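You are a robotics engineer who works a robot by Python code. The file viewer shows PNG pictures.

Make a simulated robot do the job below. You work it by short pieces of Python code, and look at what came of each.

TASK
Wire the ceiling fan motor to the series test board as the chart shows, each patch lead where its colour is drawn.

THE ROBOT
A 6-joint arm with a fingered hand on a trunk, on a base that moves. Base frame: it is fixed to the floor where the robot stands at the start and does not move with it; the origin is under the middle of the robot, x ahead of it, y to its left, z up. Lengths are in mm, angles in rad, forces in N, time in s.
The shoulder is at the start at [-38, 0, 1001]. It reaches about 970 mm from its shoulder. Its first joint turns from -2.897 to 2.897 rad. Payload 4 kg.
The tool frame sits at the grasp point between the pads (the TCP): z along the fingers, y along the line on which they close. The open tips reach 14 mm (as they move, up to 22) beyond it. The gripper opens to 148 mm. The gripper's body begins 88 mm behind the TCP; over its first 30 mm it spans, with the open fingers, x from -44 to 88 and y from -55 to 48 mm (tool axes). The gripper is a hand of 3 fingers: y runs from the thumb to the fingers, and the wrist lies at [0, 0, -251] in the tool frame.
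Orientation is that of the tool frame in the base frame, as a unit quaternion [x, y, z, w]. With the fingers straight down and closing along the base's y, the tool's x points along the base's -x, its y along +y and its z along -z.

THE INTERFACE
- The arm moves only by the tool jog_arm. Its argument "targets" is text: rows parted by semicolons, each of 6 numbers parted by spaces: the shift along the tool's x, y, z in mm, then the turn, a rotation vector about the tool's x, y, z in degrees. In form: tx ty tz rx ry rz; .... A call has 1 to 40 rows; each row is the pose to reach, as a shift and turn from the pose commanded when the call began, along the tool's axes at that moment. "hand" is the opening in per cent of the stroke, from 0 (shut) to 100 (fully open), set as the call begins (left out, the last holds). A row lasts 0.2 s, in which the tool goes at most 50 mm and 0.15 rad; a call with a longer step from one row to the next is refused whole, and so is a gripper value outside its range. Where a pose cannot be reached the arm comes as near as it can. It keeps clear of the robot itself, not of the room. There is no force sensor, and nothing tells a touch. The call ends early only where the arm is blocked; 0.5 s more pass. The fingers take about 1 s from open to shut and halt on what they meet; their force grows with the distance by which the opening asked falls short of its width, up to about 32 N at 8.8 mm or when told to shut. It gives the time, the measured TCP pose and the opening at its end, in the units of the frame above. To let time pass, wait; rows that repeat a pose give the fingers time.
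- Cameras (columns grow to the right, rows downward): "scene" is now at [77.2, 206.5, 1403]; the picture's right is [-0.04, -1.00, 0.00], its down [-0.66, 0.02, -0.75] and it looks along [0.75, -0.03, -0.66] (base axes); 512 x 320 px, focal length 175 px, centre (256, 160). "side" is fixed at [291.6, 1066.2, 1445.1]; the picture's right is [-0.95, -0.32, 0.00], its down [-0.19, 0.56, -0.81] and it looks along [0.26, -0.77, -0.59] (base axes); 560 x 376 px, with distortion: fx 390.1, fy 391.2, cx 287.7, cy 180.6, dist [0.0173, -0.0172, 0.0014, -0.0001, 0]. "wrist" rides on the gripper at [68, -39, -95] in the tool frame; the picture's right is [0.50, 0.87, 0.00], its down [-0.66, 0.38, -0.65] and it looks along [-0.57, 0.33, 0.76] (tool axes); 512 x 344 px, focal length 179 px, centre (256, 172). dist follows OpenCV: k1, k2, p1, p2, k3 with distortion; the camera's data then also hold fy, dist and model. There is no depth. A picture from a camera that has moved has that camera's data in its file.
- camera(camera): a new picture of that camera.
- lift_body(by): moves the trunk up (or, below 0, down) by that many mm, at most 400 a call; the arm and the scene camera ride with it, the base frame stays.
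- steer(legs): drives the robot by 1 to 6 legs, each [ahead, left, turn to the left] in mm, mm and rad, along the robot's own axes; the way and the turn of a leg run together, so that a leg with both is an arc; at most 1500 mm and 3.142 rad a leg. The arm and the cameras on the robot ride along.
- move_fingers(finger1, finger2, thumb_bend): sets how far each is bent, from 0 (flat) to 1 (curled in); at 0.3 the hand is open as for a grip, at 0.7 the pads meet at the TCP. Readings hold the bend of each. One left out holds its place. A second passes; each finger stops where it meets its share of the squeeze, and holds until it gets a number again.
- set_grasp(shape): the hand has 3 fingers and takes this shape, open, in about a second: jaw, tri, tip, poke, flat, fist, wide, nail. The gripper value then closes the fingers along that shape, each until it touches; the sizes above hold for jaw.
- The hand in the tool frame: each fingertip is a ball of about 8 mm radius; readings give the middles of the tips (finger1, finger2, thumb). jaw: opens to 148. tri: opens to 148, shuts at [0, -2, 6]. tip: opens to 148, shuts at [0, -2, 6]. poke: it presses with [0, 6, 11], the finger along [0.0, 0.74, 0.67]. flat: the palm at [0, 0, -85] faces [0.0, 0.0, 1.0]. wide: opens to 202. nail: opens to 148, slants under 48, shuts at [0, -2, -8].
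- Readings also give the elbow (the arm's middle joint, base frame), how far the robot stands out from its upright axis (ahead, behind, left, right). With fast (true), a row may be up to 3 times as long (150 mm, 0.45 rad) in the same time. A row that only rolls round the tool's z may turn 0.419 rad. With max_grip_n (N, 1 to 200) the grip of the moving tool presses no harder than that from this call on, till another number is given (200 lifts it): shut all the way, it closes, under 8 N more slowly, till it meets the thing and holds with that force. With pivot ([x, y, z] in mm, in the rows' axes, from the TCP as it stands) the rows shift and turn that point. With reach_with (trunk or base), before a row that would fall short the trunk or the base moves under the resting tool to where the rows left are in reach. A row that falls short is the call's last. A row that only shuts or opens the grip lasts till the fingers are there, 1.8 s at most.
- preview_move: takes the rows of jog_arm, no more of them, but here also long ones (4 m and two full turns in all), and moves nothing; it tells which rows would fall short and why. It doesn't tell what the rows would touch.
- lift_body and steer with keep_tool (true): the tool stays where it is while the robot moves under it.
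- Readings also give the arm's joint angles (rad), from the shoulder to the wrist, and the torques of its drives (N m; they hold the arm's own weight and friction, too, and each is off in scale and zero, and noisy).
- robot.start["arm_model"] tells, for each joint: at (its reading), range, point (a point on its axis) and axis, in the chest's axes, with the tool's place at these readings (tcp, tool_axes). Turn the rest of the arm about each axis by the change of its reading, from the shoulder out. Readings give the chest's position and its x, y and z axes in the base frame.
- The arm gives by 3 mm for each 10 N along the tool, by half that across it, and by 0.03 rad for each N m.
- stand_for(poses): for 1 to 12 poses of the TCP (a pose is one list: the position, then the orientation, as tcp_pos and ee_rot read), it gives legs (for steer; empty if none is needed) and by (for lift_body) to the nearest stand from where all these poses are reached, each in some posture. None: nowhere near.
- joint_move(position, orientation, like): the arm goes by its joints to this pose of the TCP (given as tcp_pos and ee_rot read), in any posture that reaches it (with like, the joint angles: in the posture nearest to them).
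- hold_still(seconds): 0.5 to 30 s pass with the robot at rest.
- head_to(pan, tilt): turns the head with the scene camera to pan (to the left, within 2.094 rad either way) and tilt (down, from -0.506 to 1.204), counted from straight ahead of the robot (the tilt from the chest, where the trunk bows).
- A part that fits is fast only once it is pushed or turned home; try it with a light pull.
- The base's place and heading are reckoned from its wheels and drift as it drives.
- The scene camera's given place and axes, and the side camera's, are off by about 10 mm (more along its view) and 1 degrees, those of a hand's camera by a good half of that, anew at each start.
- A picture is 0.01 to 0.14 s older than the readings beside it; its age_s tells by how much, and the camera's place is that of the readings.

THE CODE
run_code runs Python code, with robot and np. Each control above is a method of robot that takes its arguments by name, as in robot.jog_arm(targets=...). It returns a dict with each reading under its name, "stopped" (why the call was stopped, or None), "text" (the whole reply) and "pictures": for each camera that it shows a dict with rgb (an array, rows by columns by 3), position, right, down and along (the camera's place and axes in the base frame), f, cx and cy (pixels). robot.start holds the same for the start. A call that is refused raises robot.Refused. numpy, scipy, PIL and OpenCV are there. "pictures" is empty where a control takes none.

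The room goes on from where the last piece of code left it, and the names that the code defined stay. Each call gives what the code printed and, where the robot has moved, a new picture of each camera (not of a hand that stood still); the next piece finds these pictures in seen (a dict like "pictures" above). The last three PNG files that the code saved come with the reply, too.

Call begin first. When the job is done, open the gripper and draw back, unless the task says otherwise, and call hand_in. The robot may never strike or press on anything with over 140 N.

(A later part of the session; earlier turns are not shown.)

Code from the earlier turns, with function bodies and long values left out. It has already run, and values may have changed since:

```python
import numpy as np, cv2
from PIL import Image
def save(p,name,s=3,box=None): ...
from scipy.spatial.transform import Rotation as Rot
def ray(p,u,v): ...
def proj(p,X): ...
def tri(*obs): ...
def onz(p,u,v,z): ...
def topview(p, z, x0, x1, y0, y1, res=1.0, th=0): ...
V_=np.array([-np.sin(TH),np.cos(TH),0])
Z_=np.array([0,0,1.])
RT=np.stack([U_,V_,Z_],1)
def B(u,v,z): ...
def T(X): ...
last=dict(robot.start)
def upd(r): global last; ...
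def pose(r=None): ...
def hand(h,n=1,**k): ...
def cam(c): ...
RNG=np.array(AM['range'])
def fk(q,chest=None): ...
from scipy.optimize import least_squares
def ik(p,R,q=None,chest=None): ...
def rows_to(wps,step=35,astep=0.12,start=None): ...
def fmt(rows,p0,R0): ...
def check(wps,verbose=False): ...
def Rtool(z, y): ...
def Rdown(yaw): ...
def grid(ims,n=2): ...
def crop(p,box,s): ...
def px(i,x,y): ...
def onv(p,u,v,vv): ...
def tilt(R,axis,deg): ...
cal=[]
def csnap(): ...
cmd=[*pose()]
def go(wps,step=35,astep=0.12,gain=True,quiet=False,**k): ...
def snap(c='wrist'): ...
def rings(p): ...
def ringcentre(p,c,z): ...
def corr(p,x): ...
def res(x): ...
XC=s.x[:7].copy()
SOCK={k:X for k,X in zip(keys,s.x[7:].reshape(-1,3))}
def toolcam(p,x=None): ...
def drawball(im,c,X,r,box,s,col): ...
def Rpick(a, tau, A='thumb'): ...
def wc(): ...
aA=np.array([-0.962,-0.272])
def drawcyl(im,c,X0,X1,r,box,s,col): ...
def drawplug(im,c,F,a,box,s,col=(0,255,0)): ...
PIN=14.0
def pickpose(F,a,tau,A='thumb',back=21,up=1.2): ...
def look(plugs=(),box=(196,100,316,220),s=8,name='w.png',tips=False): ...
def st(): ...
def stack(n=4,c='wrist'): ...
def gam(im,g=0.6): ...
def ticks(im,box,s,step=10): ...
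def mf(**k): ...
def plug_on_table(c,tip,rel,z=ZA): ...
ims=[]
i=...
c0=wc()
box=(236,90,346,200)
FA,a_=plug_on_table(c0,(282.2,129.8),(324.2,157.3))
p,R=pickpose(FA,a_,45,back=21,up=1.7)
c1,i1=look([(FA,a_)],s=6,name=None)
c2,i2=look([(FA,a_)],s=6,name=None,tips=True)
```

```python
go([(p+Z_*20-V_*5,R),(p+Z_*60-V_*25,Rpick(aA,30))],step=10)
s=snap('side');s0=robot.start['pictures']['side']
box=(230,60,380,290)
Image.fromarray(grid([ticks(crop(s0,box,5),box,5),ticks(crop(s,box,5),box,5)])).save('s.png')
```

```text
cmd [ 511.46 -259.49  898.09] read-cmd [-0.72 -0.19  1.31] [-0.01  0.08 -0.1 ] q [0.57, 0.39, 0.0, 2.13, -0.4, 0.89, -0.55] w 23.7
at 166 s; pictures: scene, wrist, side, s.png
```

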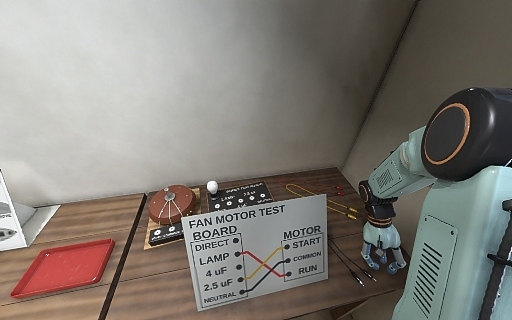

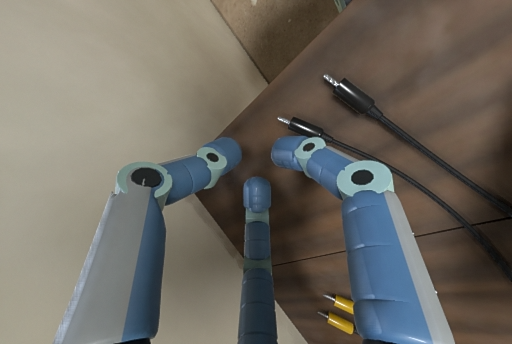

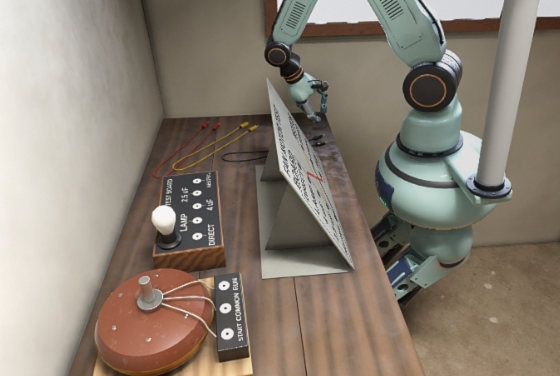

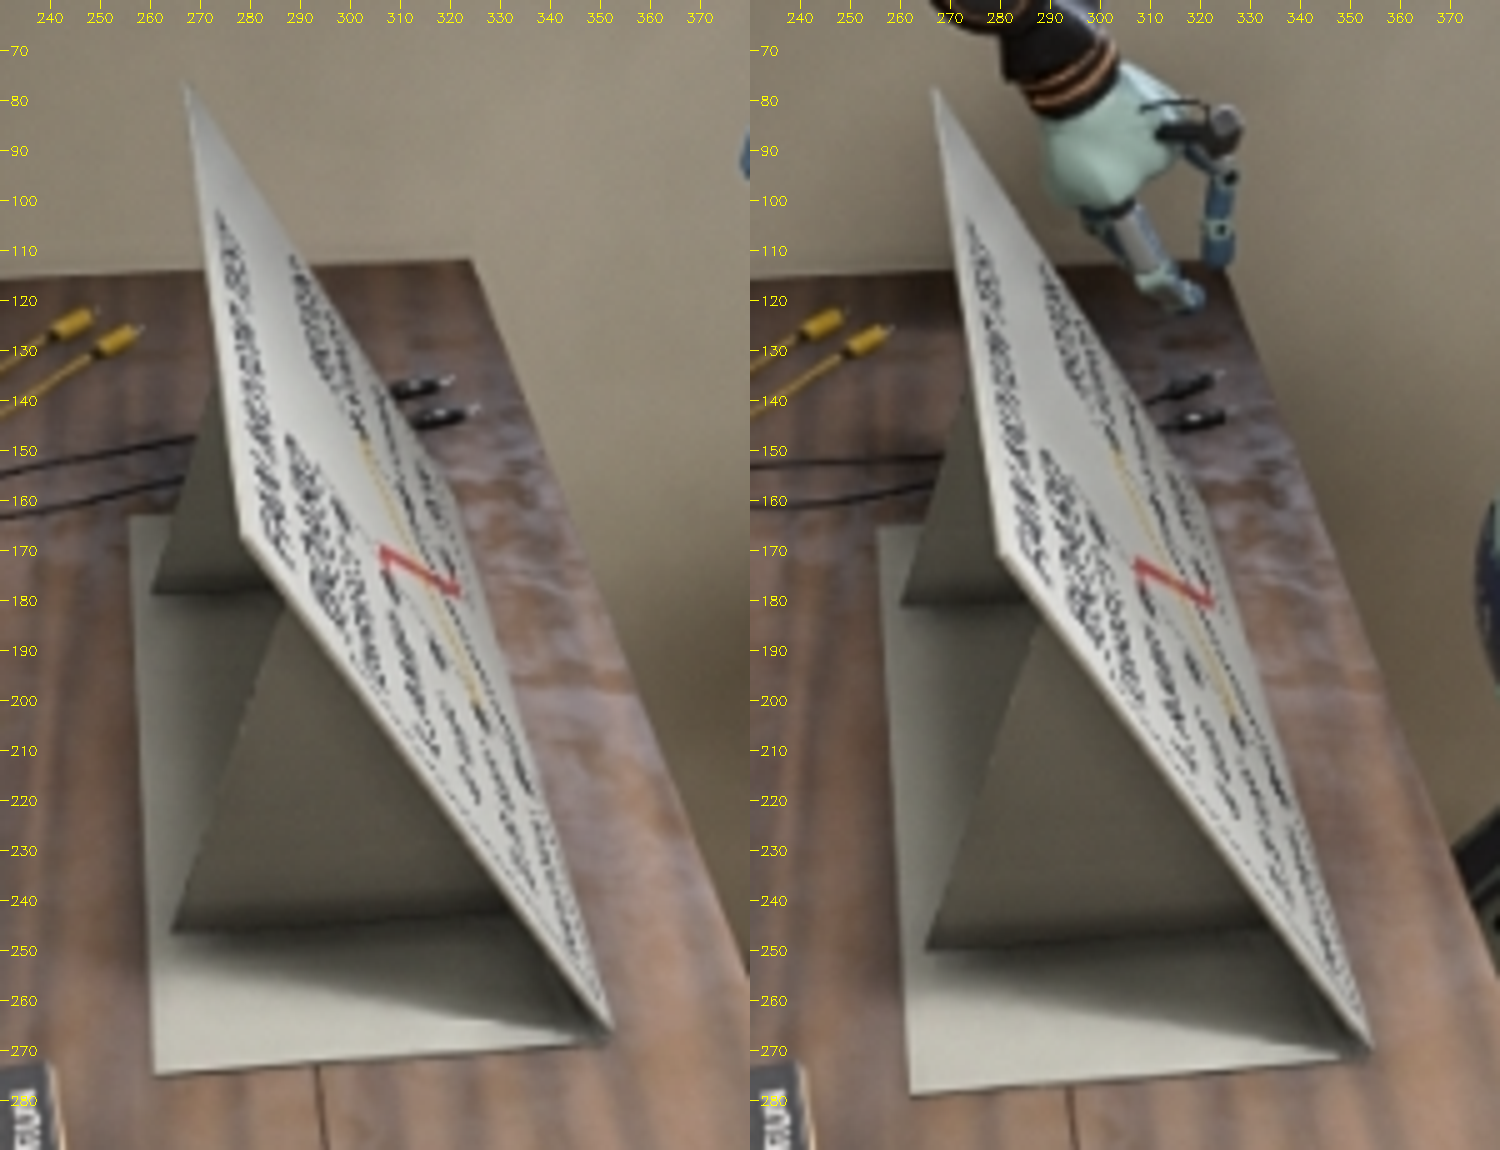

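```python
sref=stack(4,'side')
sp=dict(DIRECT=(592,709),LAMP=(592,661),uf4=(591,618),uf25=(591,579),NEUTRAL=(591,543),START=(682,1001),COMMON=(676,924),RUN=(672,856))
def refine(p,uv,rad=5):
    a=np.asarray(p['rgb'],float).min(2);s=6;u0,v0=int(uv[0])-9,int(uv[1])-9
    A=cv2.resize(a[v0:v0+19,u0:u0+19],None,fx=s,fy=s,interpolation=cv2.INTER_CUBIC)
    m=(A>140).astype(np.uint8);cs,_=cv2.findContours(m,cv2.RETR_EXTERNAL,cv2.CHAIN_APPROX_NONE);c=max(cs,key=cv2.contourArea)
    e=cv2.fitEllipse(c);return np.array([u0+(e[0][0]+.5)/s,v0+(e[0][1]+.5)/s])
spx={k:refine(sref,np.array(v)/3) for k,v in sp.items()}
extra=[(B(513,-240,826)+a_*0-RT@np.r_[aA,0]*14,(313.2,137.3)),(B(501.2,-201.7,826)-RT@np.r_[aA,0]*14,(318.4,143.6))]
def corrs(p,x):
    q=corr(p,np.r_[x[:6],0]);return q
def res(x):
    c=corrs(sref,x)
    return np.r_[np.concatenate([proj(c,SOCK[k])-spx[k] for k in spx]),np.concatenate([0.5*(proj(c,X)-uv) for X,uv in extra]),x[:3]/50,x[3:]/0.08]
s_=least_squares(res,np.zeros(6),x_scale=[1,1,1,.001,.001,.001]);XS=s_.x;print(XS[:3],np.degrees(XS[3:]),s_.fun)
cs_=corrs(sref,XS)
for n,uv in dict(standFL=(262,278.8),standFR=(255.6,165.3),standNL=(354.5,270.5),cornerNR=(324.3,112.3),cornerFR=(164,118.3),edgeF=(68.3,375)).items(): print(n,T(onz(cs_,*uv,819.5)))
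print('top L',onv(cs_,280,170.5,325),'top R',onv(cs_,266.8,77.5,-85))
cc=[corr(cal[i],XC) for i in (0,2,7,9)]
print('bulb',[ (T(X),e) for X,e in [tri((cc[0],350,229),(cc[1],208,294),(cc[2],330,196),(cc[3],256,179),(cs_,163.7,218))]])
cc=[corr(cal[i],XC) for i in (10,11)]
print('shaft',[ (T(X),e) for X,e in [tri((cc[0],214,174),(cc[1],172,257),(cs_,144.3,279.3))]])
```

```text
[-14.17   6.84  -1.34] [0.69 0.07 0.68] [ 0.02 -0.38  0.09 -0.    0.13 -0.07  0.22 -0.03 -0.18  0.32 -0.03  0.02
  0.06  0.2  -0.21 -0.   -0.22  0.07 -0.01 -0.24 -0.28  0.14 -0.03  0.15
  0.02  0.15]
standFL [719.08 320.35 819.5 ]
standFR [ 716.01 -103.53  819.5 ]
standNL [527.31 319.98 819.5 ]
cornerNR [ 453.26 -427.82  819.5 ]
cornerFR [1029.26 -449.88  819.5 ]
edgeF [1041.57  482.58  819.5 ]
top L [ 677.41  325.   1083.37] top R [ 673.65  -85.   1088.24]
bulb [(array([899.52, 256.02, 946.96]), [1.0, 1.8, 2.8, 2.7, 2.1])]
shaft [(array([899.66, 430.22, 969.63]), [1.2, 1.2, 0.5])]
at 166 s; pictures: none, as the robot has not moved
```

```python
def boxpts(u0,u1,v0,v1,z0,z1,d=15):
    g=lambda a,b:np.linspace(a,b,max(2,int(abs(b-a)/d)+1))
    return np.array(np.meshgrid(g(u0,u1),g(v0,v1),g(z0,z1))).reshape(3,-1).T
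ch=np.array([[527+(680-527)*t,v,820+(1088-820)*t] for t in np.linspace(0,1,32) for v in np.linspace(-100,325,44)])
fins=np.array([[527+(719-527)*a*(1-t)+(640-527)*t,v,820+200*t] for t in np.linspace(0,1,12) for a in np.linspace(0,1,10) for v in (-40,262)])
sph=np.array([[np.cos(a)*np.cos(b),np.sin(a)*np.cos(b),np.sin(b)] for a in np.linspace(0,6.28,16) for b in np.linspace(-1.5,1.5,9)])
OB=dict(chart=np.r_[ch,fins],bulb=np.r_[sph*25+[900,256,950],sph*[17,17,25]+[900,256,910]],shaft=boxpts(891,909,421,439,900,972,6),
  motor=np.array([[900+r*np.cos(a),430+r*np.sin(a),z] for r,z in ((100,880),(80,900),(50,908),(20,915)) for a in np.linspace(0,6.28,40)]))
def capsules(q):
    p,R,pts=fk(q);t=lambda *x:p+R@np.array(x,float)
    C=[('upper',pts[1],pts[3],70),('fore',pts[3],pts[5],62),('wrist',pts[5],pts[5],78),('neck',pts[5],t(0,0,-150),45),('palm',t(0,0,-115),t(0,0,-115),55),('cam',t(70,-40,-95),t(78,-45,-108),24)]
    for a in (30,150,270):
        c,s=np.cos(np.radians(a)),np.sin(np.radians(a))
        C+=[('f%d'%a,t(38*c,38*s,-88),t(56*c,56*s,-38),13),('f%d'%a,t(56*c,56*s,-38),t(22*c,22*s,4),11)]
    return [(n,T(a),T(b),r) for n,a,b,r in C]
def clear(q):
    out={}
    for n,a,b,r in capsules(q):
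        for k,Pp in OB.items():
            d=b-a;t=np.clip((Pp-a)@d/max(d@d,1e-6),0,1);m=np.min(np.linalg.norm(Pp-a-t[:,None]*d,axis=1))-r
            if m<out.get(k,(1e9,))[0]: out[k]=(round(m),n)
        for k,m in (('backwall',1030-max(a[0],b[0])-r),('rightwall',min(a[1],b[1])+430-r)):
            if m<out.get(k,(1e9,))[0]: out[k]=(round(m),n)
    return out
def check(wps,verbose=True,q=None,start=None):
    if isinstance(wps,tuple): wps=[wps]
    q=np.array(last['joint angles'] if q is None else q);worst=0;out={};lim=9
    for pp,RR in rows_to(wps,30,0.12,start=start or tuple(cmd)):
        q,e=ik(pp,RR,q);worst=max(worst,e);lim=min(lim,np.min(np.delete(np.minimum(q-RNG[:,0],RNG[:,1]-q),2)))
        for k,v in clear(q).items():
            if v[0]<out.get(k,(1e9,))[0]: out[k]=v
    if verbose: print('ik err %.1f'%worst,'lim %.2f'%lim,np.round(q,2).tolist(),{k:v for k,v in out.items() if v[0]<60})
    return worst,min(v[0] for v in out.values()),q,out
def safe(wps,margin=8,**k):
    w_,m,q,out=check(wps,False)
    if w_>1.5 or m<margin: raise RuntimeError('unsafe %s %s'%(w_,out))
    return go(wps,**k)
print(clear(np.array([0.34,0.6,0.0,2.14,-0.69,0.93,-0.29])),clear(np.array([0.39,0.65,0,2.01,-0.53,1.03,-0.32])))
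check((B(505,-262,870),Rdown(-74)))
safe((B(515,-262,880),Rdown(-74)),hand=30);c0=wc()
box=(196,40,356,200);Image.fromarray(ticks(gam(crop(c0,box,6)),box,6)).save('w2.png')
```

```text
{'chart': (-30, 'wrist'), 'bulb': (368, 'wrist'), 'shaft': (533, 'wrist'), 'motor': (462, 'wrist'), 'backwall': (288, 'wrist'), 'rightwall': (164, 'f150')} {'chart': (2, 'fore'), 'bulb': (384, 'wrist'), 'shaft': (555, 'wrist'), 'motor': (483, 'wrist'), 'backwall': (261, 'wrist'), 'rightwall': (150, 'f150')}
ik err 0.0 lim 0.19 [0.87, 0.3, 0.0, 2.37, 0.31, 0.39, -1.44] {}
cmd [ 515. -262.  880.] read-cmd [-0.6  -0.75  1.3 ] [-0.08  0.09 -0.25] q [0.84, 0.27, 0.0, 2.35, 0.27, 0.44, -1.37] w 44.2
at 168 s; pictures: scene, wrist, side, w2.png
```

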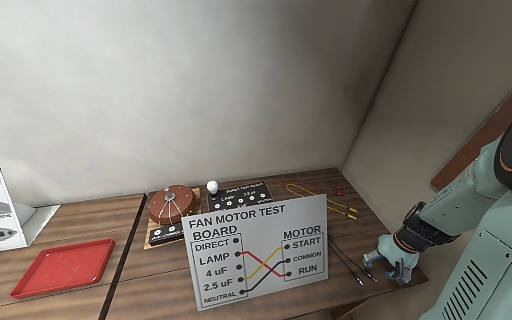

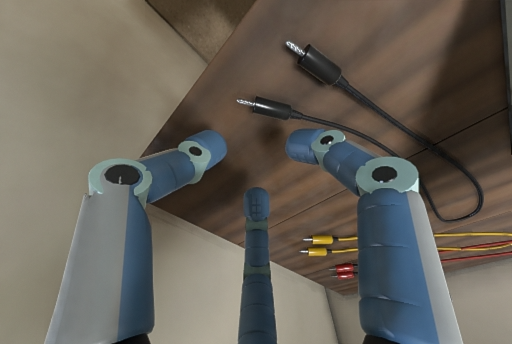

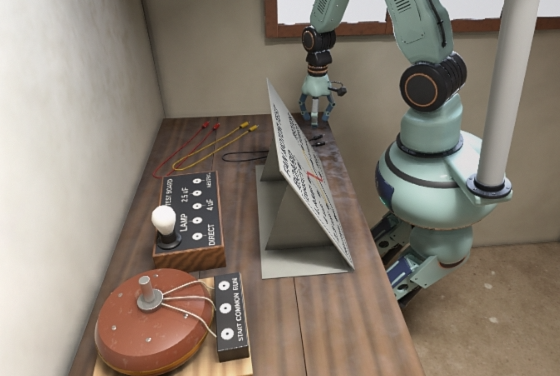

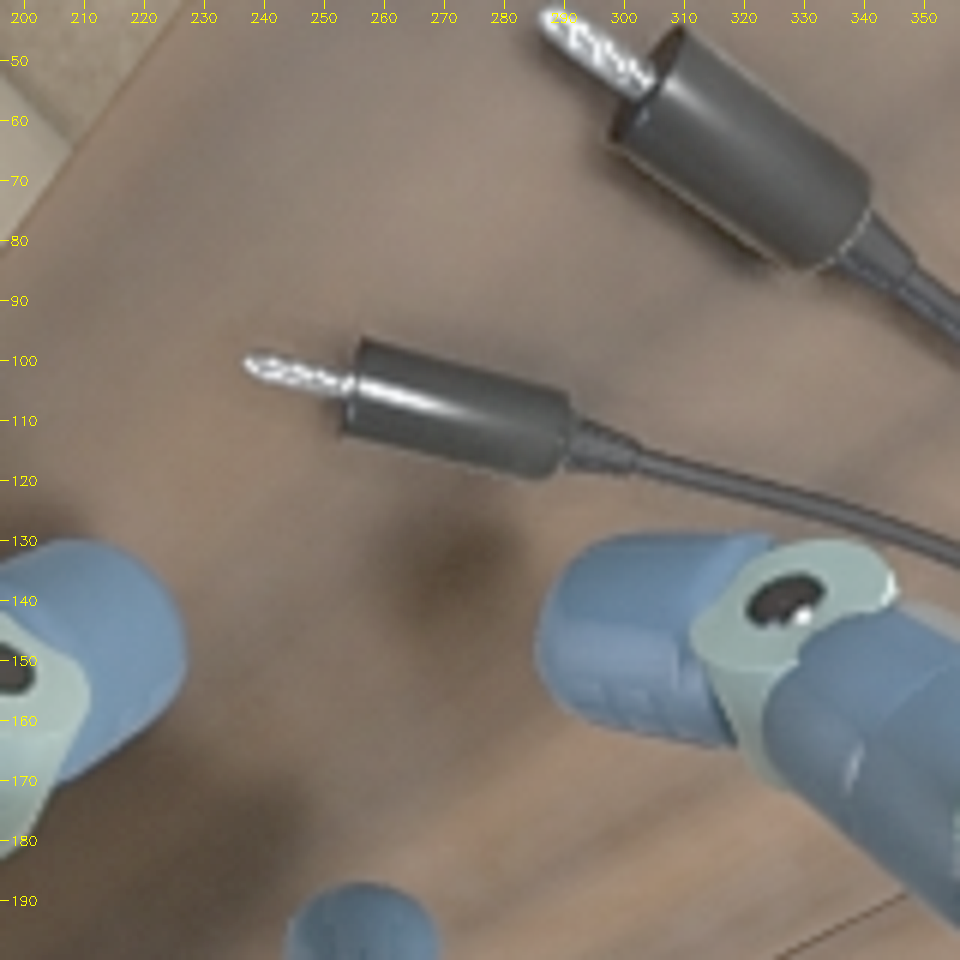

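```python
FA,a_=plug_on_table(c0,(236.6,100.4),(302.6,116.6))
FB,aB=plug_on_table(c0,(286.2,42.2),(346.6,86.2))
def RT_grip(a,sgn):
    a=T(a);x=sgn*a;z=np.array([0,0,-1.]);return Rtool(z,np.cross(z,x))
for sg in (1,-1):
    Rg=RT_grip(a_,sg);print(sg,'y',T(Rg[:,1]))
    check((FA-a_*15+Z_*20,Rg))
```

```text
len 55.2 F [ 496.2  -244.65  826.  ] a [-0.85 -0.52  0.  ]
len 54.4 F [ 495.69 -197.77  826.  ] a [-0.96 -0.27  0.  ]
1 y [-0.52  0.85  0.  ]
ik err 12.9 lim 0.00 [0.75, 0.34, 0.0, 2.41, 0.15, 0.29, -3.0] {}
-1 y [ 0.52 -0.85  0.  ]
ik err 0.0 lim 0.14 [0.8, 0.34, 0.0, 2.42, 0.39, 0.29, -0.16] {'chart': (49, 'cam')}
at 168 s; pictures: none, as the robot has not moved
```

```python
ZT=819.3
Rt=RT_grip(a_,1);Rg=Rt@Rot.from_euler('z',120,degrees=True).as_matrix()
pg=FA-a_*15+Rt[:,1]*5;pg[2]=ZT
upd(robot.set_grasp(shape='nail'));hand(23,3);st()
safe((pg+Z_*30,Rg),step=15);c,i=look([(FA,a_)],box=(176,90,336,250),s=4,name=None);ims=[gam(i)]
safe((pg+Z_*14,Rg),step=8);st();c,i=look([(FA,a_)],box=(176,90,336,250),s=4,name=None);ims.append(gam(i))
t0=np.array(last['fingertips'])
for dz in (10,8,6,4,2,0):
    go((pg+Z_*dz,Rg),gain=False,quiet=True);print(dz,end=' ');st()
    if (np.abs(np.array(last['fingertips'])-t0).max(1)>0).sum()>=2: break
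c,i=look([(FA,a_)],box=(176,90,336,250),s=4,name=None);ims.append(gam(i))
Image.fromarray(grid(ims,3)).save('w.png')
```

```text
34.2 [0.65, 0.66, 0.54] [[21.1, 13.4, -8.2], [-21.0, 12.2, -8.0], [0.1, -25.8, -8.0]] [2.35, -12.06, 0.0, -5.79, 0.0, 0.11, 0.04]
cmd [ 506.41 -232.58  849.3 ] read-cmd [ 0.25  0.92 -1.5 ] [-0.22  0.13 -0.13] q [0.79, 0.32, 0.0, 2.44, 0.38, 0.29, -1.18] w 34.2
cmd [ 506.41 -232.58  833.3 ] read-cmd [-0.1  -1.33  0.5 ] [-0.16  0.03 -0.07] q [0.79, 0.37, 0.0, 2.43, 0.44, 0.25, -1.25] w 34.2
34.2 [0.65, 0.66, 0.54] [[21.1, 13.4, -8.2], [-21.8, 11.3, -8.8], [0.1, -25.8, -8.0]] [2.51, -11.98, 0.24, -3.98, 0.06, 0.03, 0.02]
10 34.2 [0.65, 0.66, 0.54] [[21.1, 13.4, -8.2], [-21.8, 11.3, -8.8], [0.1, -25.8, -8.0]] [2.68, -12.52, 0.22, -4.27, 0.05, 0.03, 0.01]
8 34.2 [0.65, 0.66, 0.54] [[21.1, 13.4, -8.2], [-21.8, 11.3, -8.8], [0.1, -25.8, -8.0]] [2.47, -12.44, 0.35, -3.79, 0.05, -0.01, 0.02]
6 34.2 [0.65, 0.66, 0.54] [[21.1, 13.4, -8.2], [-21.8, 11.3, -8.8], [0.1, -25.8, -8.0]] [2.05, -12.33, 0.29, -3.79, 0.07, 0.06, 0.02]
4 34.2 [0.66, 0.66, 0.54] [[21.1, 13.4, -8.2], [-21.8, 11.3, -8.8], [0.1, -25.8, -8.0]] [2.54, -12.69, 0.17, -3.36, 0.08, 0.23, 0.01]
2 34.3 [0.66, 0.66, 0.54] [[21.2, 12.4, -8.9], [-21.8, 11.3, -8.8], [0.1, -25.8, -8.0]] [2.02, -11.59, 0.08, -2.93, 0.01, 0.14, 0.0]
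0 34.1 [0.66, 0.66, 0.54] [[21.8, 11.6, -8.1], [-21.8, 11.3, -8.8], [0.1, -25.8, -8.0]] [2.02, -12.44, 0.24, -4.14, 0.02, 0.02, 0.05]
at 177 s; pictures: scene, wrist, side, w.png
```

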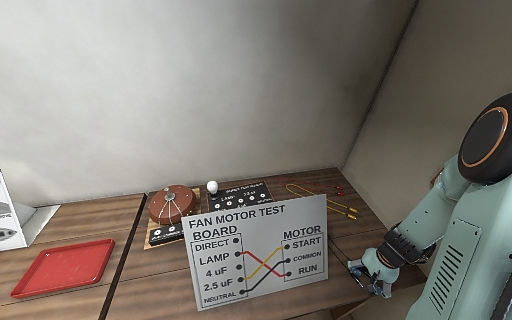

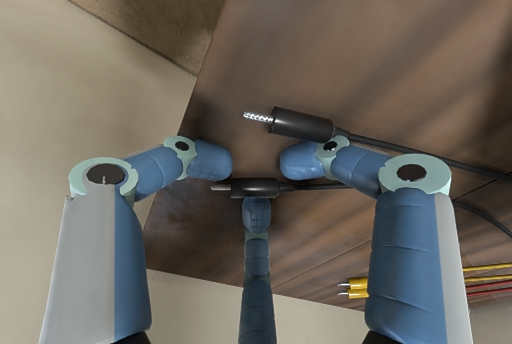

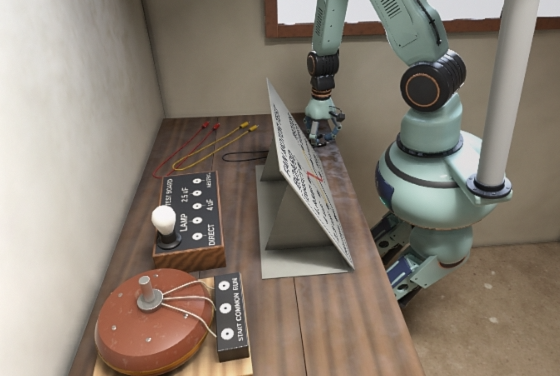

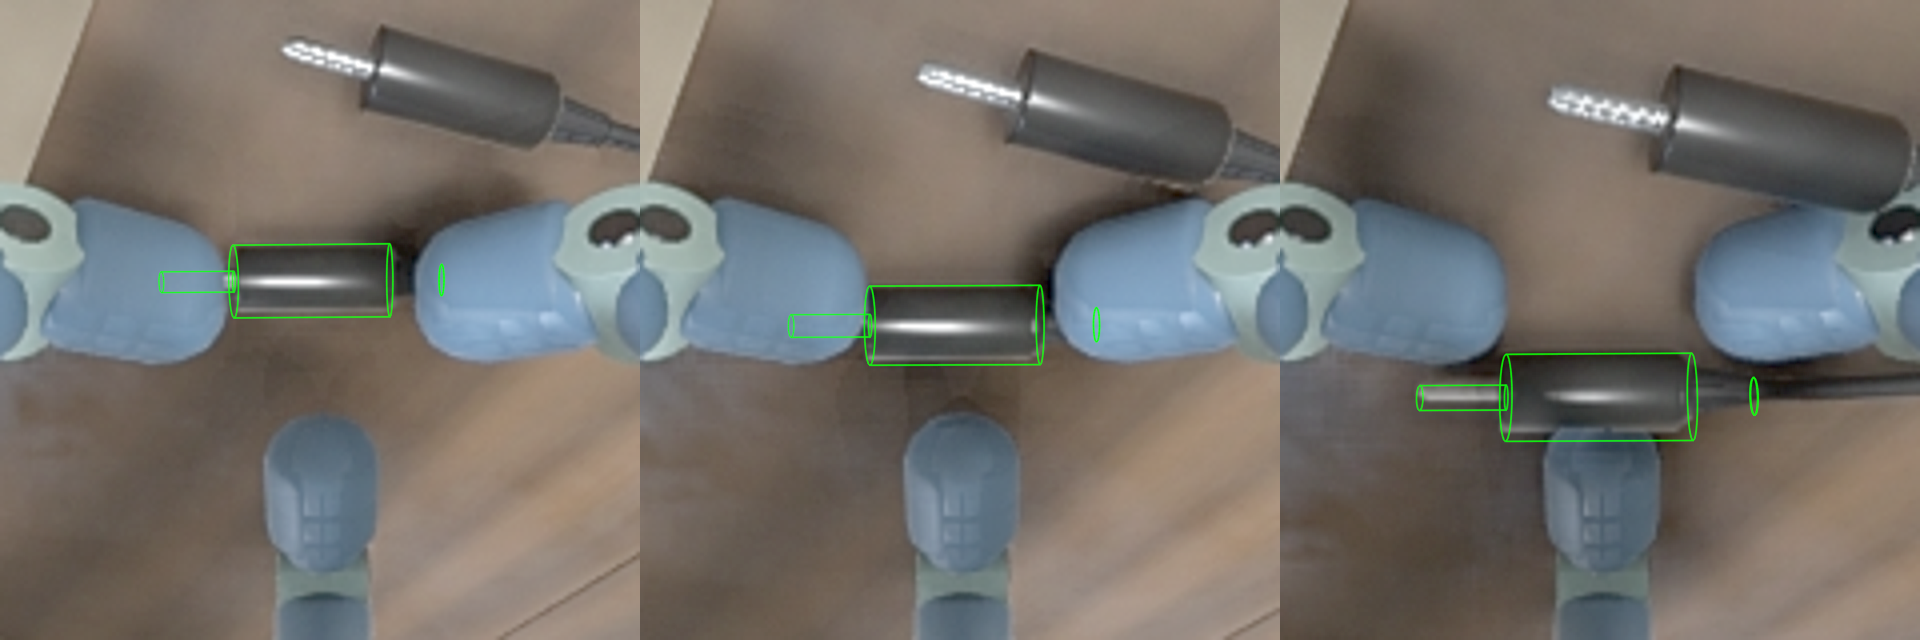

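```python
bx=(176,110,336,250);ims=[]
for dz in (-1,-2):
    go((pg+Z_*dz,Rg),gain=False,quiet=True);print(dz,end=' ');st()
hand(0,4,max_grip_n=5);st();c,i=look([(FA,a_)],box=bx,s=5,name=None);ims.append(gam(i))
go((pg+Z_*22,Rg),step=8,gain=False,quiet=True);st();c,i=look(box=bx,s=5,name=None);ims.append(gam(i))
Image.fromarray(grid(ims,2)).save('w.png')
```

```text
-1 34.2 [0.66, 0.66, 0.54] [[21.8, 11.6, -8.1], [-21.8, 11.3, -8.8], [0.1, -25.8, -8.0]] [2.27, -11.59, 0.23, -3.14, -0.03, -0.02, 0.05]
-2 34.7 [0.66, 0.66, 0.54] [[20.7, 12.0, -8.2], [-22.3, 12.0, -9.3], [0.1, -25.8, -8.0]] [2.16, -11.67, 0.38, -2.56, -0.11, 0.1, 0.07]
20.4 [0.72, 0.71, 0.58] [[14.4, 7.4, -9.8], [-15.9, 8.0, -9.7], [-0.4, -17.5, -9.8]] [1.82, -11.83, 0.24, -3.41, 0.02, 0.08, 0.02]
18.6 [0.72, 0.71, 0.58] [[14.0, 6.9, -9.3], [-14.1, 6.4, -8.9], [0.5, -16.7, -9.2]] [2.03, -11.99, 0.04, -4.83, -0.15, 0.15, 0.05]
at 181 s; pictures: scene, wrist, side, w.png
```

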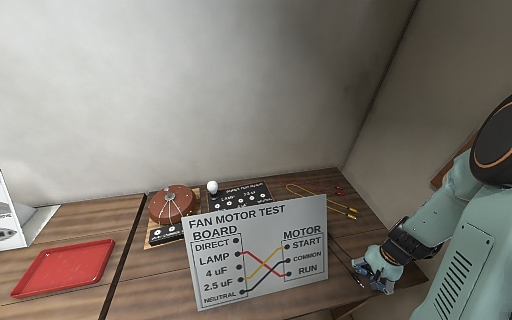

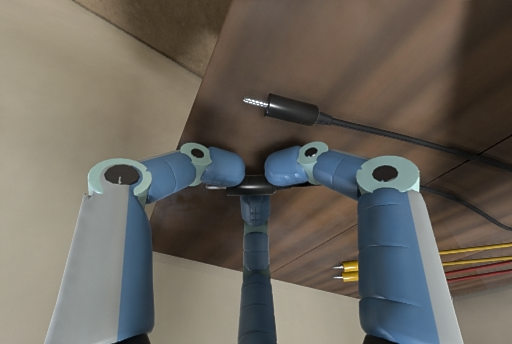

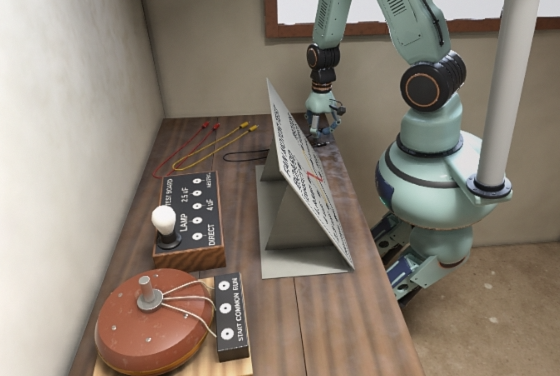

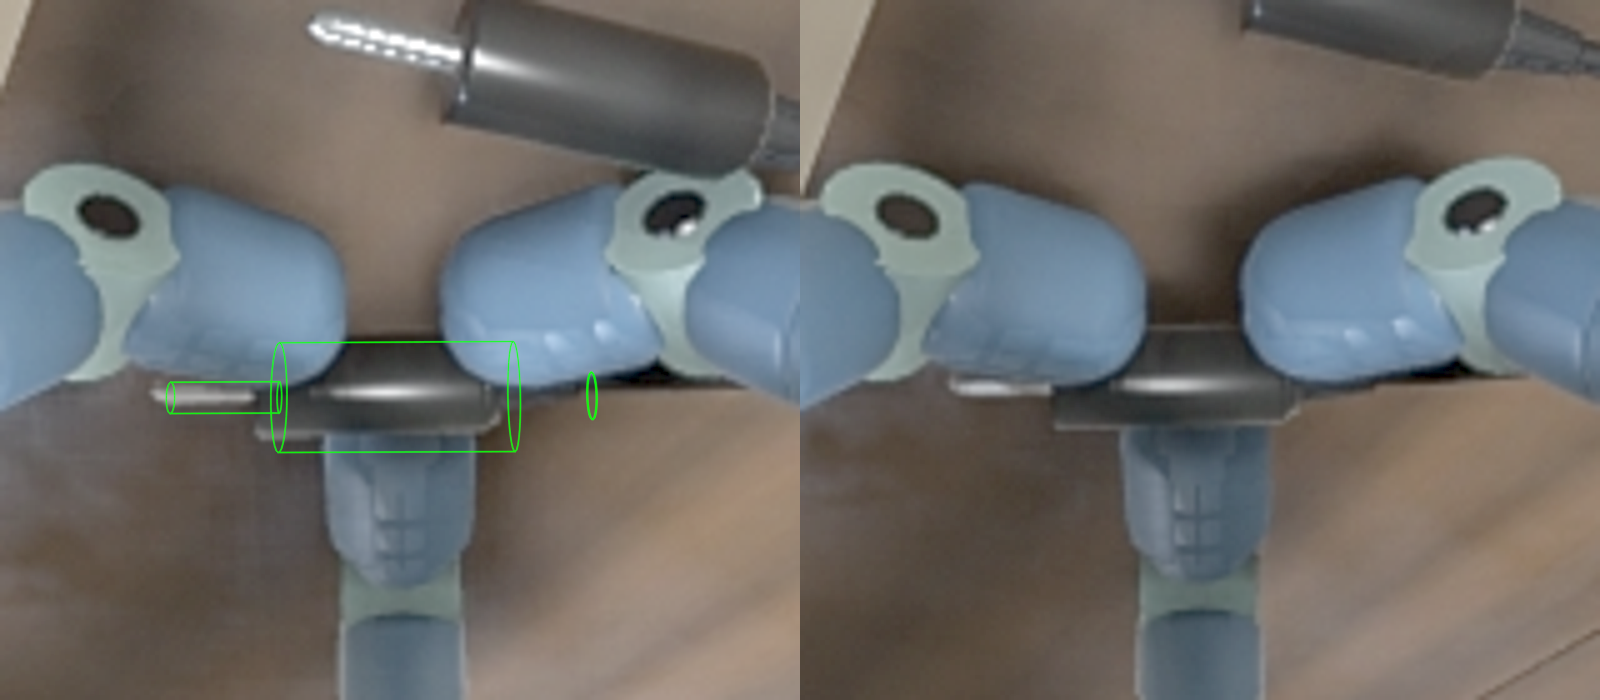

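```python
def Rz(d): return Rot.from_euler('z',d,degrees=True).as_matrix()
R2=Rz(-26)@Rg;p2=B(540,-305,ZT)
safe([(p2+Z_*22,R2)],step=15)
go((p2+Z_*0.5,R2),step=6,gain=False);hand(23,4)
go((p2+Z_*50,R2),step=10);c0=wc()
upd(robot.set_grasp(shape='jaw'));c0=wc();hand(16,3)
box=(196,70,336,190);Image.fromarray(ticks(gam(crop(c0,box,8)),box,8)).save('w2.png')
```

```text
cmd [ 540.  -305.   841.3] read-cmd [-1.18 -0.74 -0.2 ] [ 0.15 -0.07 -0.19] q [0.86, 0.45, 0.0, 2.19, 0.3, 0.41, -0.72] w 17.8
cmd [ 540.  -305.   819.8] read-cmd [ 0.59 -0.22 -1.1 ] [ 0.15 -0.07 -0.11] q [0.85, 0.51, 0.0, 2.19, 0.34, 0.36, -0.75] w 18.8
cmd [ 540.  -305.   869.3] read-cmd [-2.    0.61 -0.8 ] [ 0.04 -0.11 -0.19] q [0.87, 0.38, 0.0, 2.2, 0.27, 0.48, -0.68] w 35.0
at 191 s; pictures: scene, wrist, side, w2.png
```

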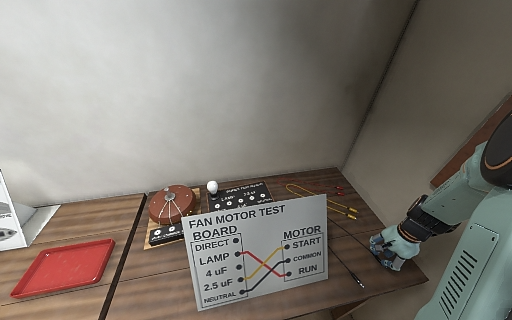

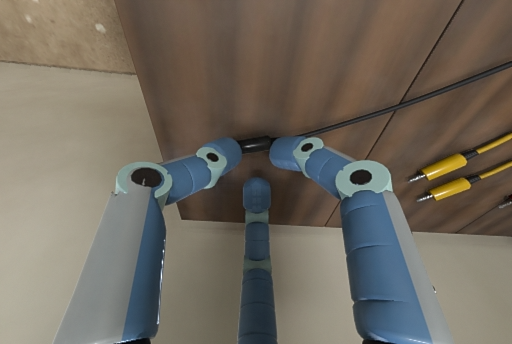

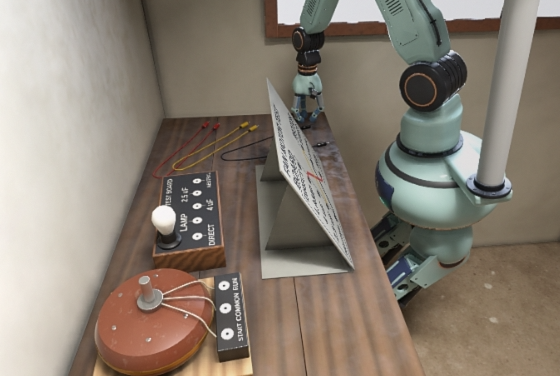

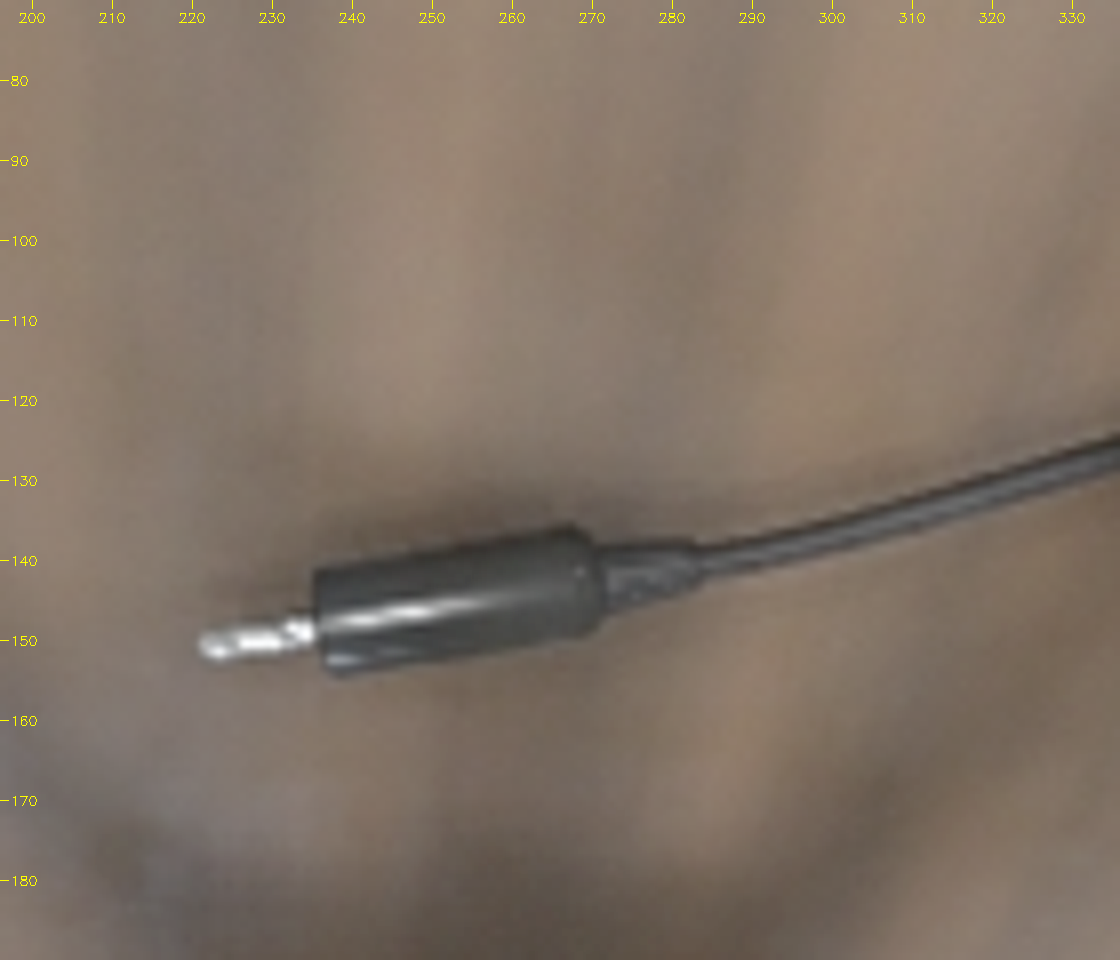

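```python
FA,a_=plug_on_table(c0,(220.6,150.8),(283.0,140.7))
p,R=pickpose(FA,a_,45,back=21,up=1.7)
safe((p+Z_*25,R),step=15)
safe((p+Z_*0.5,R),step=5,gain=False);st();ims=[]
def lk(pl=(),**k):
    c,i=look(pl,s=5,name=None,**k);ims.append(gam(i));return c
lk([(FA,a_)])
go([(p+Z_*0.5,R),(p-Z_*0.5,R),(p-Z_*1,R),(p-Z_*1,R)],gain=False,quiet=True,hand=7,max_grip_n=12);st();lk([(FA,a_)])
upd(robot.hold_still(seconds=1));st();lk([(FA,a_)])
for dz in (6,14,25):
    go((p+Z_*dz,R),step=4,gain=False,quiet=True);st();lk()
Image.fromarray(grid(ims,3)).save('w.png')
```

```text
len 54.2 F [ 522.55 -313.16  826.  ] a [-0.96 -0.26  0.  ]
cmd [ 540.96 -308.11  863.09] read-cmd [-0.01  0.53  0.31] [ 0.17 -0.23  0.  ] q [0.53, 0.68, 0.0, 1.82, -0.52, 1.14, -0.45] w 23.3
cmd [ 540.96 -308.11  838.59] read-cmd [-1.45 -1.46  1.91] [ 0.04 -0.48 -0.03] q [0.53, 0.74, 0.0, 1.81, -0.52, 1.1, -0.43] w 23.4
23.4 [0.64, 0.64, 0.64] [[17.5, 9.5, 5.5], [-17.2, 10.1, 5.0], [0.2, -19.9, 6.5]] [2.26, -17.0, 0.34, -5.77, -0.27, 0.46, 0.04]
11.4 [0.66, 0.67, 0.67] [[12.6, 6.3, 6.3], [-13.1, 6.0, 5.9], [0.2, -13.2, 5.3]] [2.3, -18.02, 0.23, -5.62, -0.34, 0.58, 0.0]
11.2 [0.67, 0.67, 0.67] [[12.3, 7.1, 6.0], [-11.2, 7.3, 5.8], [0.2, -13.2, 5.3]] [2.41, -17.22, 0.41, -5.43, -0.46, 0.23, 0.06]
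10.9 [0.66, 0.66, 0.67] [[12.5, 8.4, 6.7], [-11.5, 8.0, 7.0], [0.2, -13.2, 5.3]] [2.53, -18.19, 0.11, -6.22, -0.4, 0.83, 0.02]
11.1 [0.67, 0.67, 0.67] [[12.4, 6.6, 6.1], [-11.5, 6.0, 6.5], [0.2, -13.2, 5.3]] [2.22, -17.58, 0.03, -5.97, -0.43, 0.78, 0.03]
10.8 [0.67, 0.67, 0.67] [[11.5, 6.1, 6.6], [-11.8, 7.2, 6.1], [0.2, -13.2, 5.3]] [2.13, -17.6, 0.19, -6.01, -0.46, 0.82, 0.03]
at 200 s; pictures: scene, wrist, side, w.png
```

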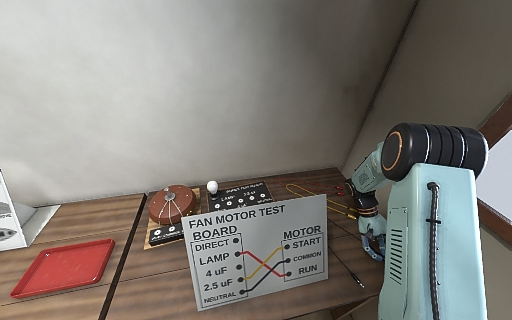

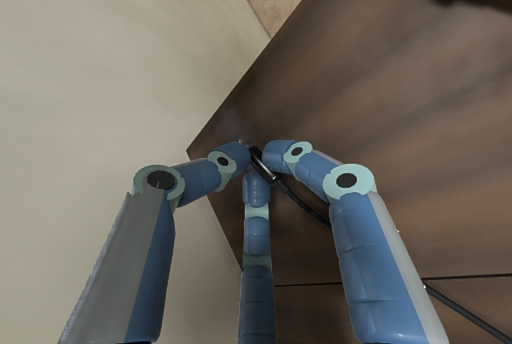

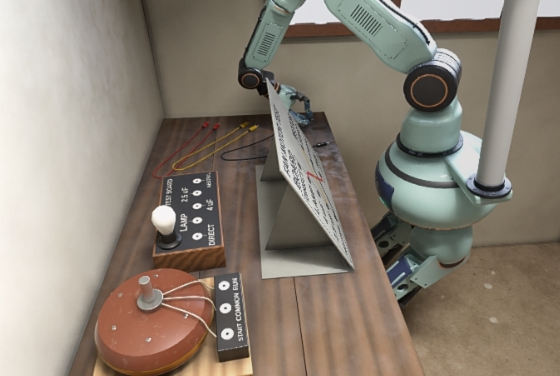

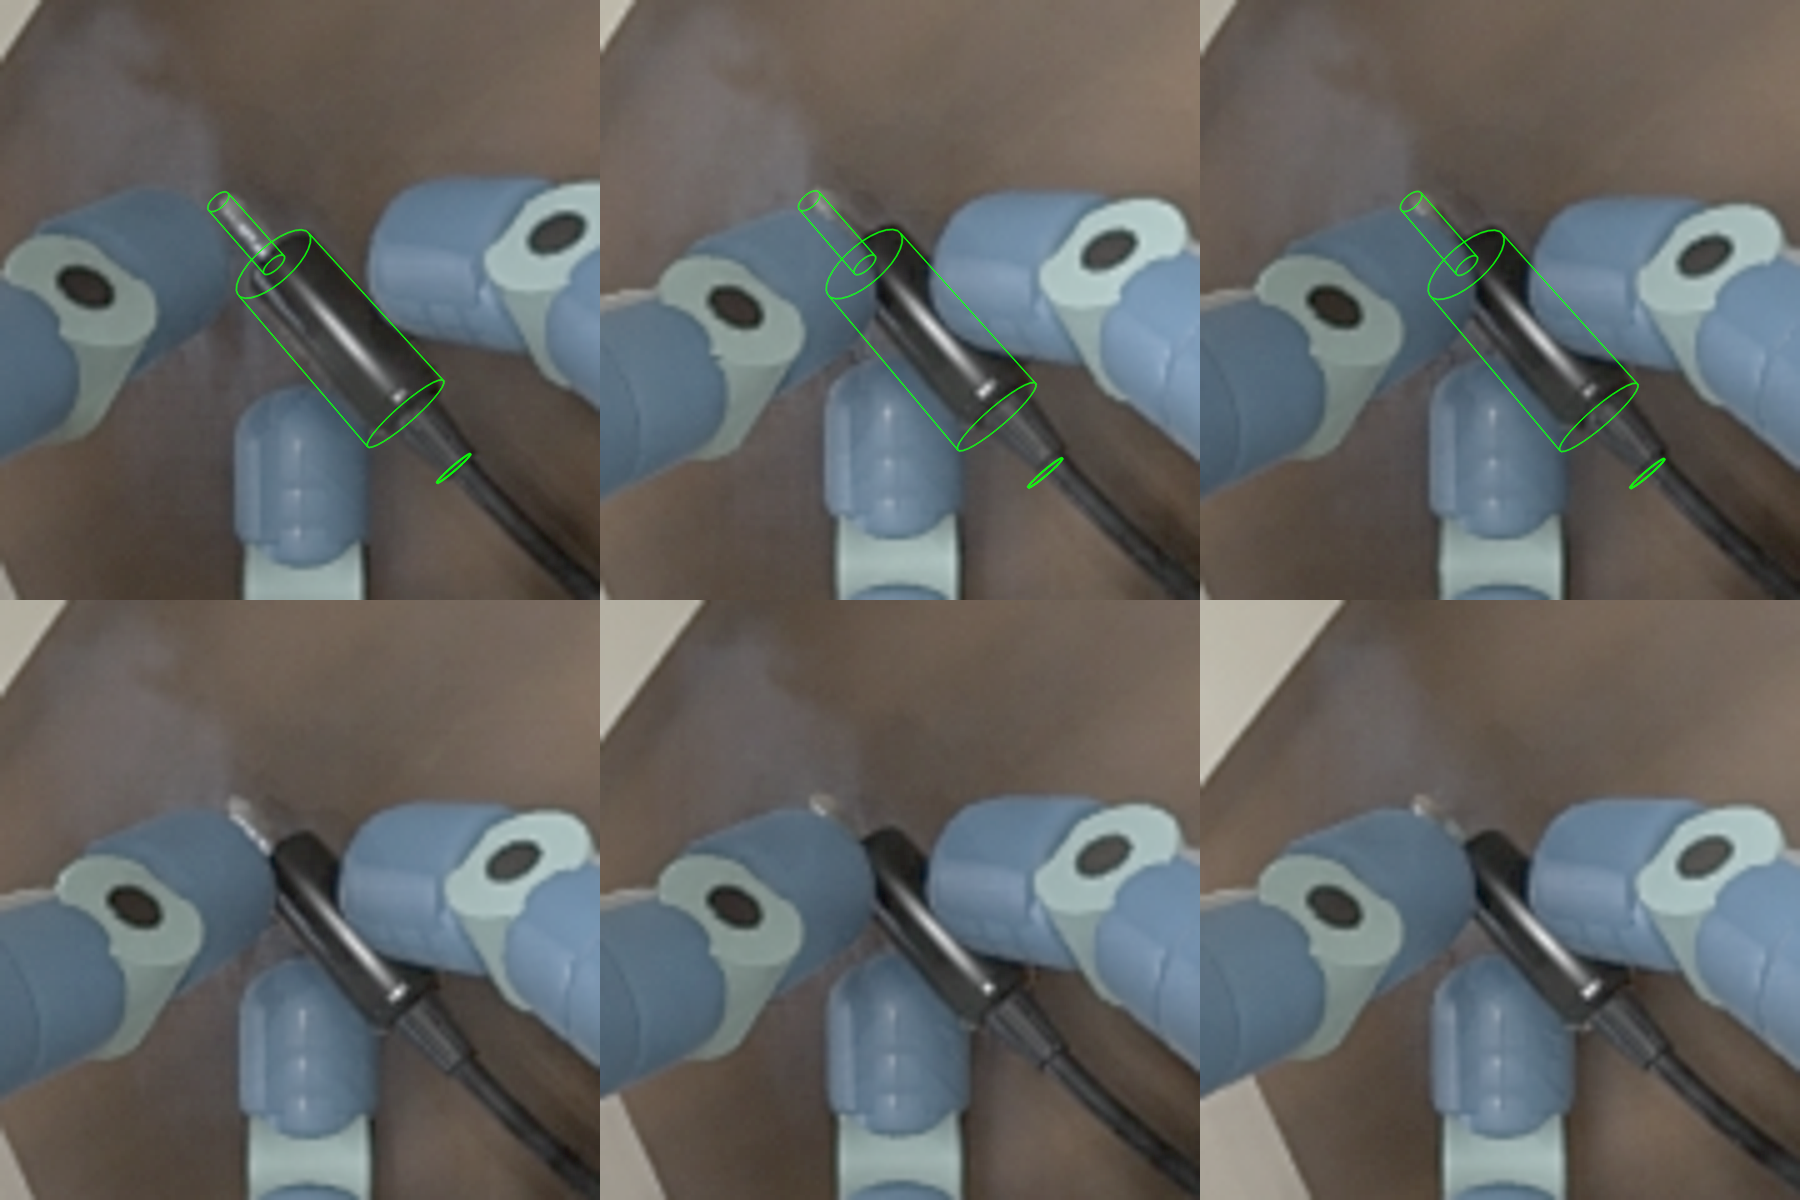

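```python
F_t=R.T@(FA-(p+Z_*0.5));a_t=R.T@a_;print(F_t,a_t)
def Rins(az,a_t,adir=-Z_):
    # tool rotation with the plug along adir and the hand leaning toward azimuth az (table frame)
    e2=np.array([0,0,-1.]);e2=e2-a_t*(e2@a_t);e2/=np.linalg.norm(e2)
    w2=RT@np.array([np.cos(np.radians(az)),np.sin(np.radians(az)),0]);w2=w2-adir*(w2@adir);w2/=np.linalg.norm(w2)
    return np.stack([adir,w2,np.cross(adir,w2)],1)@np.stack([a_t,e2,np.cross(a_t,e2)],1).T
def inspose(sock,h,az,off=np.zeros(3)):
    Rr=Rins(az,a_t);return sock+off+Z_*h-Rr@(F_t+a_t*PIN),Rr
def bestik(pp,RR):
    out=[]
    for q7 in (-2,0,2):
        for q5 in (-0.6,0.6):
            q,e=ik(pp,RR,[-0.2,0.6,0,1.4,q5,1.0,q7])
            if e<0.5 and q[5]>0 and not any(np.abs(q-o).max()<0.05 for o in out): out.append(q)
    return out
for k in ('NEUTRAL','uf25','LAMP','RUN','COMMON','START'):
    for az in (60,90,110,130,150,180,210,240,270,300):
        qs=bestik(*inspose(SOCK[k],-14,az))
        if qs:
            cl=clear(qs[0]);m=min(cl,key=lambda k:cl[k][0])
            if cl[m][0]>-5: print(k,az,[np.round(q[[3,4,5,6]],2).tolist() for q in qs],m,cl[m])
safe((p+Z_*90,R),step=10)
```

```text
[-0.   -4.59 22.4 ] [ 0.   -0.71  0.71]
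NEUTRAL 90 [[1.25, -0.79, 1.35, 2.34]] bulb (31, 'wrist')
NEUTRAL 110 [[1.57, -1.01, 1.08, 2.31]] chart (16, 'fore')
NEUTRAL 240 [[1.83, 1.3, 0.82, -2.34]] chart (2, 'fore')
NEUTRAL 270 [[1.41, 0.87, 1.21, -2.31]] chart (45, 'fore')
uf25 90 [[1.16, -0.76, 1.43, 2.35]] bulb (4, 'palm')
uf25 240 [[1.88, 1.38, 0.75, -2.36]] chart (-1, 'fore')
uf25 270 [[1.48, 0.91, 1.13, -2.29]] chart (46, 'fore')
uf25 300 [[0.96, 0.62, 1.57, -2.37]] backwall (-2, 'wrist')
LAMP 270 [[1.55, 0.99, 1.0, -2.24]] bulb (41, 'f150')
LAMP 300 [[1.04, 0.68, 1.46, -2.28]] backwall (7, 'wrist')
RUN 110 [[0.65, -0.76, 1.67, 2.25]] motor (4, 'f30')
RUN 130 [[1.15, -0.92, 1.32, 2.24]] motor (4, 'f30')
RUN 150 [[1.49, -1.15, 1.03, 2.24]] motor (6, 'f30')
RUN 180 [[1.87, -1.71, 0.67, 2.34]] chart (-4, 'wrist')
RUN 270 [[1.67, 1.19, 0.74, -2.21]] motor (5, 'f150')
COMMON 130 [[0.88, -0.88, 1.44, 2.16]] motor (2, 'f30')
COMMON 150 [[1.3, -1.08, 1.11, 2.16]] motor (3, 'f30')
COMMON 180 [[1.73, -1.56, 0.71, 2.23]] motor (10, 'f30')
COMMON 270 [[1.61, 1.2, 0.69, -2.13]] motor (-1, 'f150')
COMMON 300 [[1.11, 0.79, 1.19, -2.09]] motor (-2, 'f270')
START 130 [[0.21, -0.87, 1.7, 1.92]] motor (13, 'f30')
START 150 [[1.06, -1.02, 1.21, 2.06]] motor (19, 'f30')
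START 180 [[1.56, -1.42, 0.75, 2.1]] motor (16, 'f150')
START 270 [[1.52, 1.18, 0.65, -2.03]] chart (-3, 'fore')
cmd [ 540.96 -308.11  928.09] read-cmd [ 0.34 -0.18  0.31] [ 0.16  0.1  -0.09] q [0.54, 0.56, 0.0, 1.82, -0.5, 1.25, -0.52] w 9.9
at 202 s; pictures: scene, wrist, side
```

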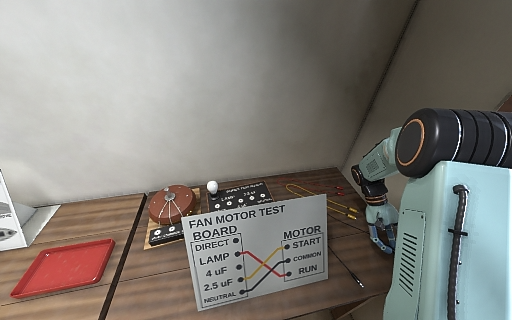

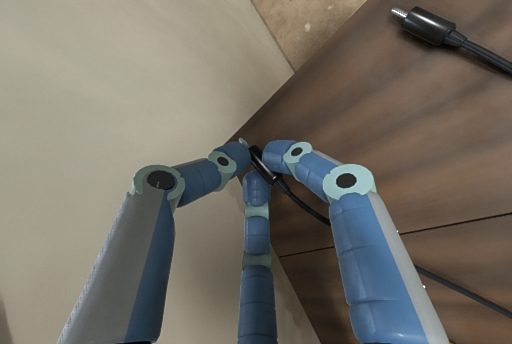

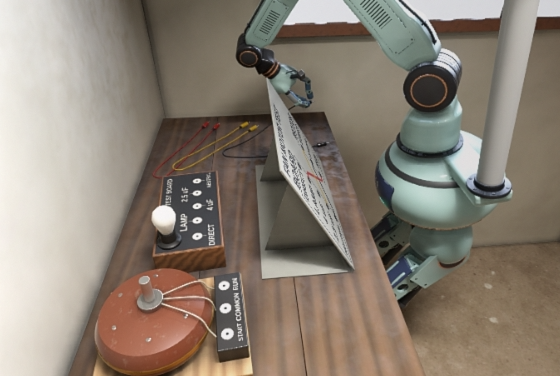

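```python
def tippose(tipT,az,pitch=90):
    # pitch: plug's angle below horizontal, pointing toward az when <90
    d=RT@np.array([np.cos(np.radians(az))*np.cos(np.radians(pitch)),np.sin(np.radians(az))*np.cos(np.radians(pitch)),-np.sin(np.radians(pitch))])
    Rv=Rins(az,a_t);ax=np.cross(-Z_,d);n=np.linalg.norm(ax)
    Rr=Rv if n<1e-6 else Rot.from_rotvec(ax/n*np.radians(90-pitch)).as_matrix()@Rv
    return B(*tipT)-Rr@(F_t+a_t*PIN),Rr
wps=[tippose((640,-280,940),195,30),tippose((760,-200,940),170,45)]
check(wps);safe(wps,step=15,astep=0.06);st()
wps=[tippose((820,-80,940),120,45),tippose((850,-40,940),90,60),tippose((860,-20,930),90,90)]
check(wps);safe(wps,step=15,astep=0.06);st()
q=stack(3);box=(216,110,316,210);Image.fromarray(ticks(gam(crop(q,box,9)),box,9)).save('w2.png')
```

```text
ik err 0.0 lim 0.76 [0.39, 0.41, 0.0, 1.65, 0.07, 0.94, -0.27] {'chart': (29, 'cam')}
cmd [ 774.27 -202.52  972.3 ] read-cmd [0.82 2.18 0.5 ] [-0.2  -0.11 -0.07] q [0.38, 0.41, 0.0, 1.65, 0.07, 0.94, -0.26] w 10.9
10.9 [0.67, 0.67, 0.67] [[11.7, 6.6, 5.7], [-11.7, 6.7, 5.9], [0.2, -13.2, 5.3]] [1.45, -16.4, 0.28, -8.94, 0.09, 0.04, 0.02]
ik err 0.0 lim 0.68 [-0.31, 0.69, 0.0, 1.38, -0.82, 1.32, 2.25] {'chart': (56, 'cam')}
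cmd [860.    -7.41 963.09] read-cmd [-0.85 -0.03  0.51] [ 0.15 -0.04 -0.08] q [-0.31, 0.69, 0.0, 1.38, -0.82, 1.32, 2.25] w 10.8
10.8 [0.67, 0.67, 0.67] [[11.5, 6.7, 6.6], [-11.0, 6.0, 5.5], [0.2, -13.2, 5.3]] [0.02, -19.62, 0.39, -9.29, -0.76, 0.47, 0.04]
at 215 s; pictures: scene, wrist, side, w2.png
```

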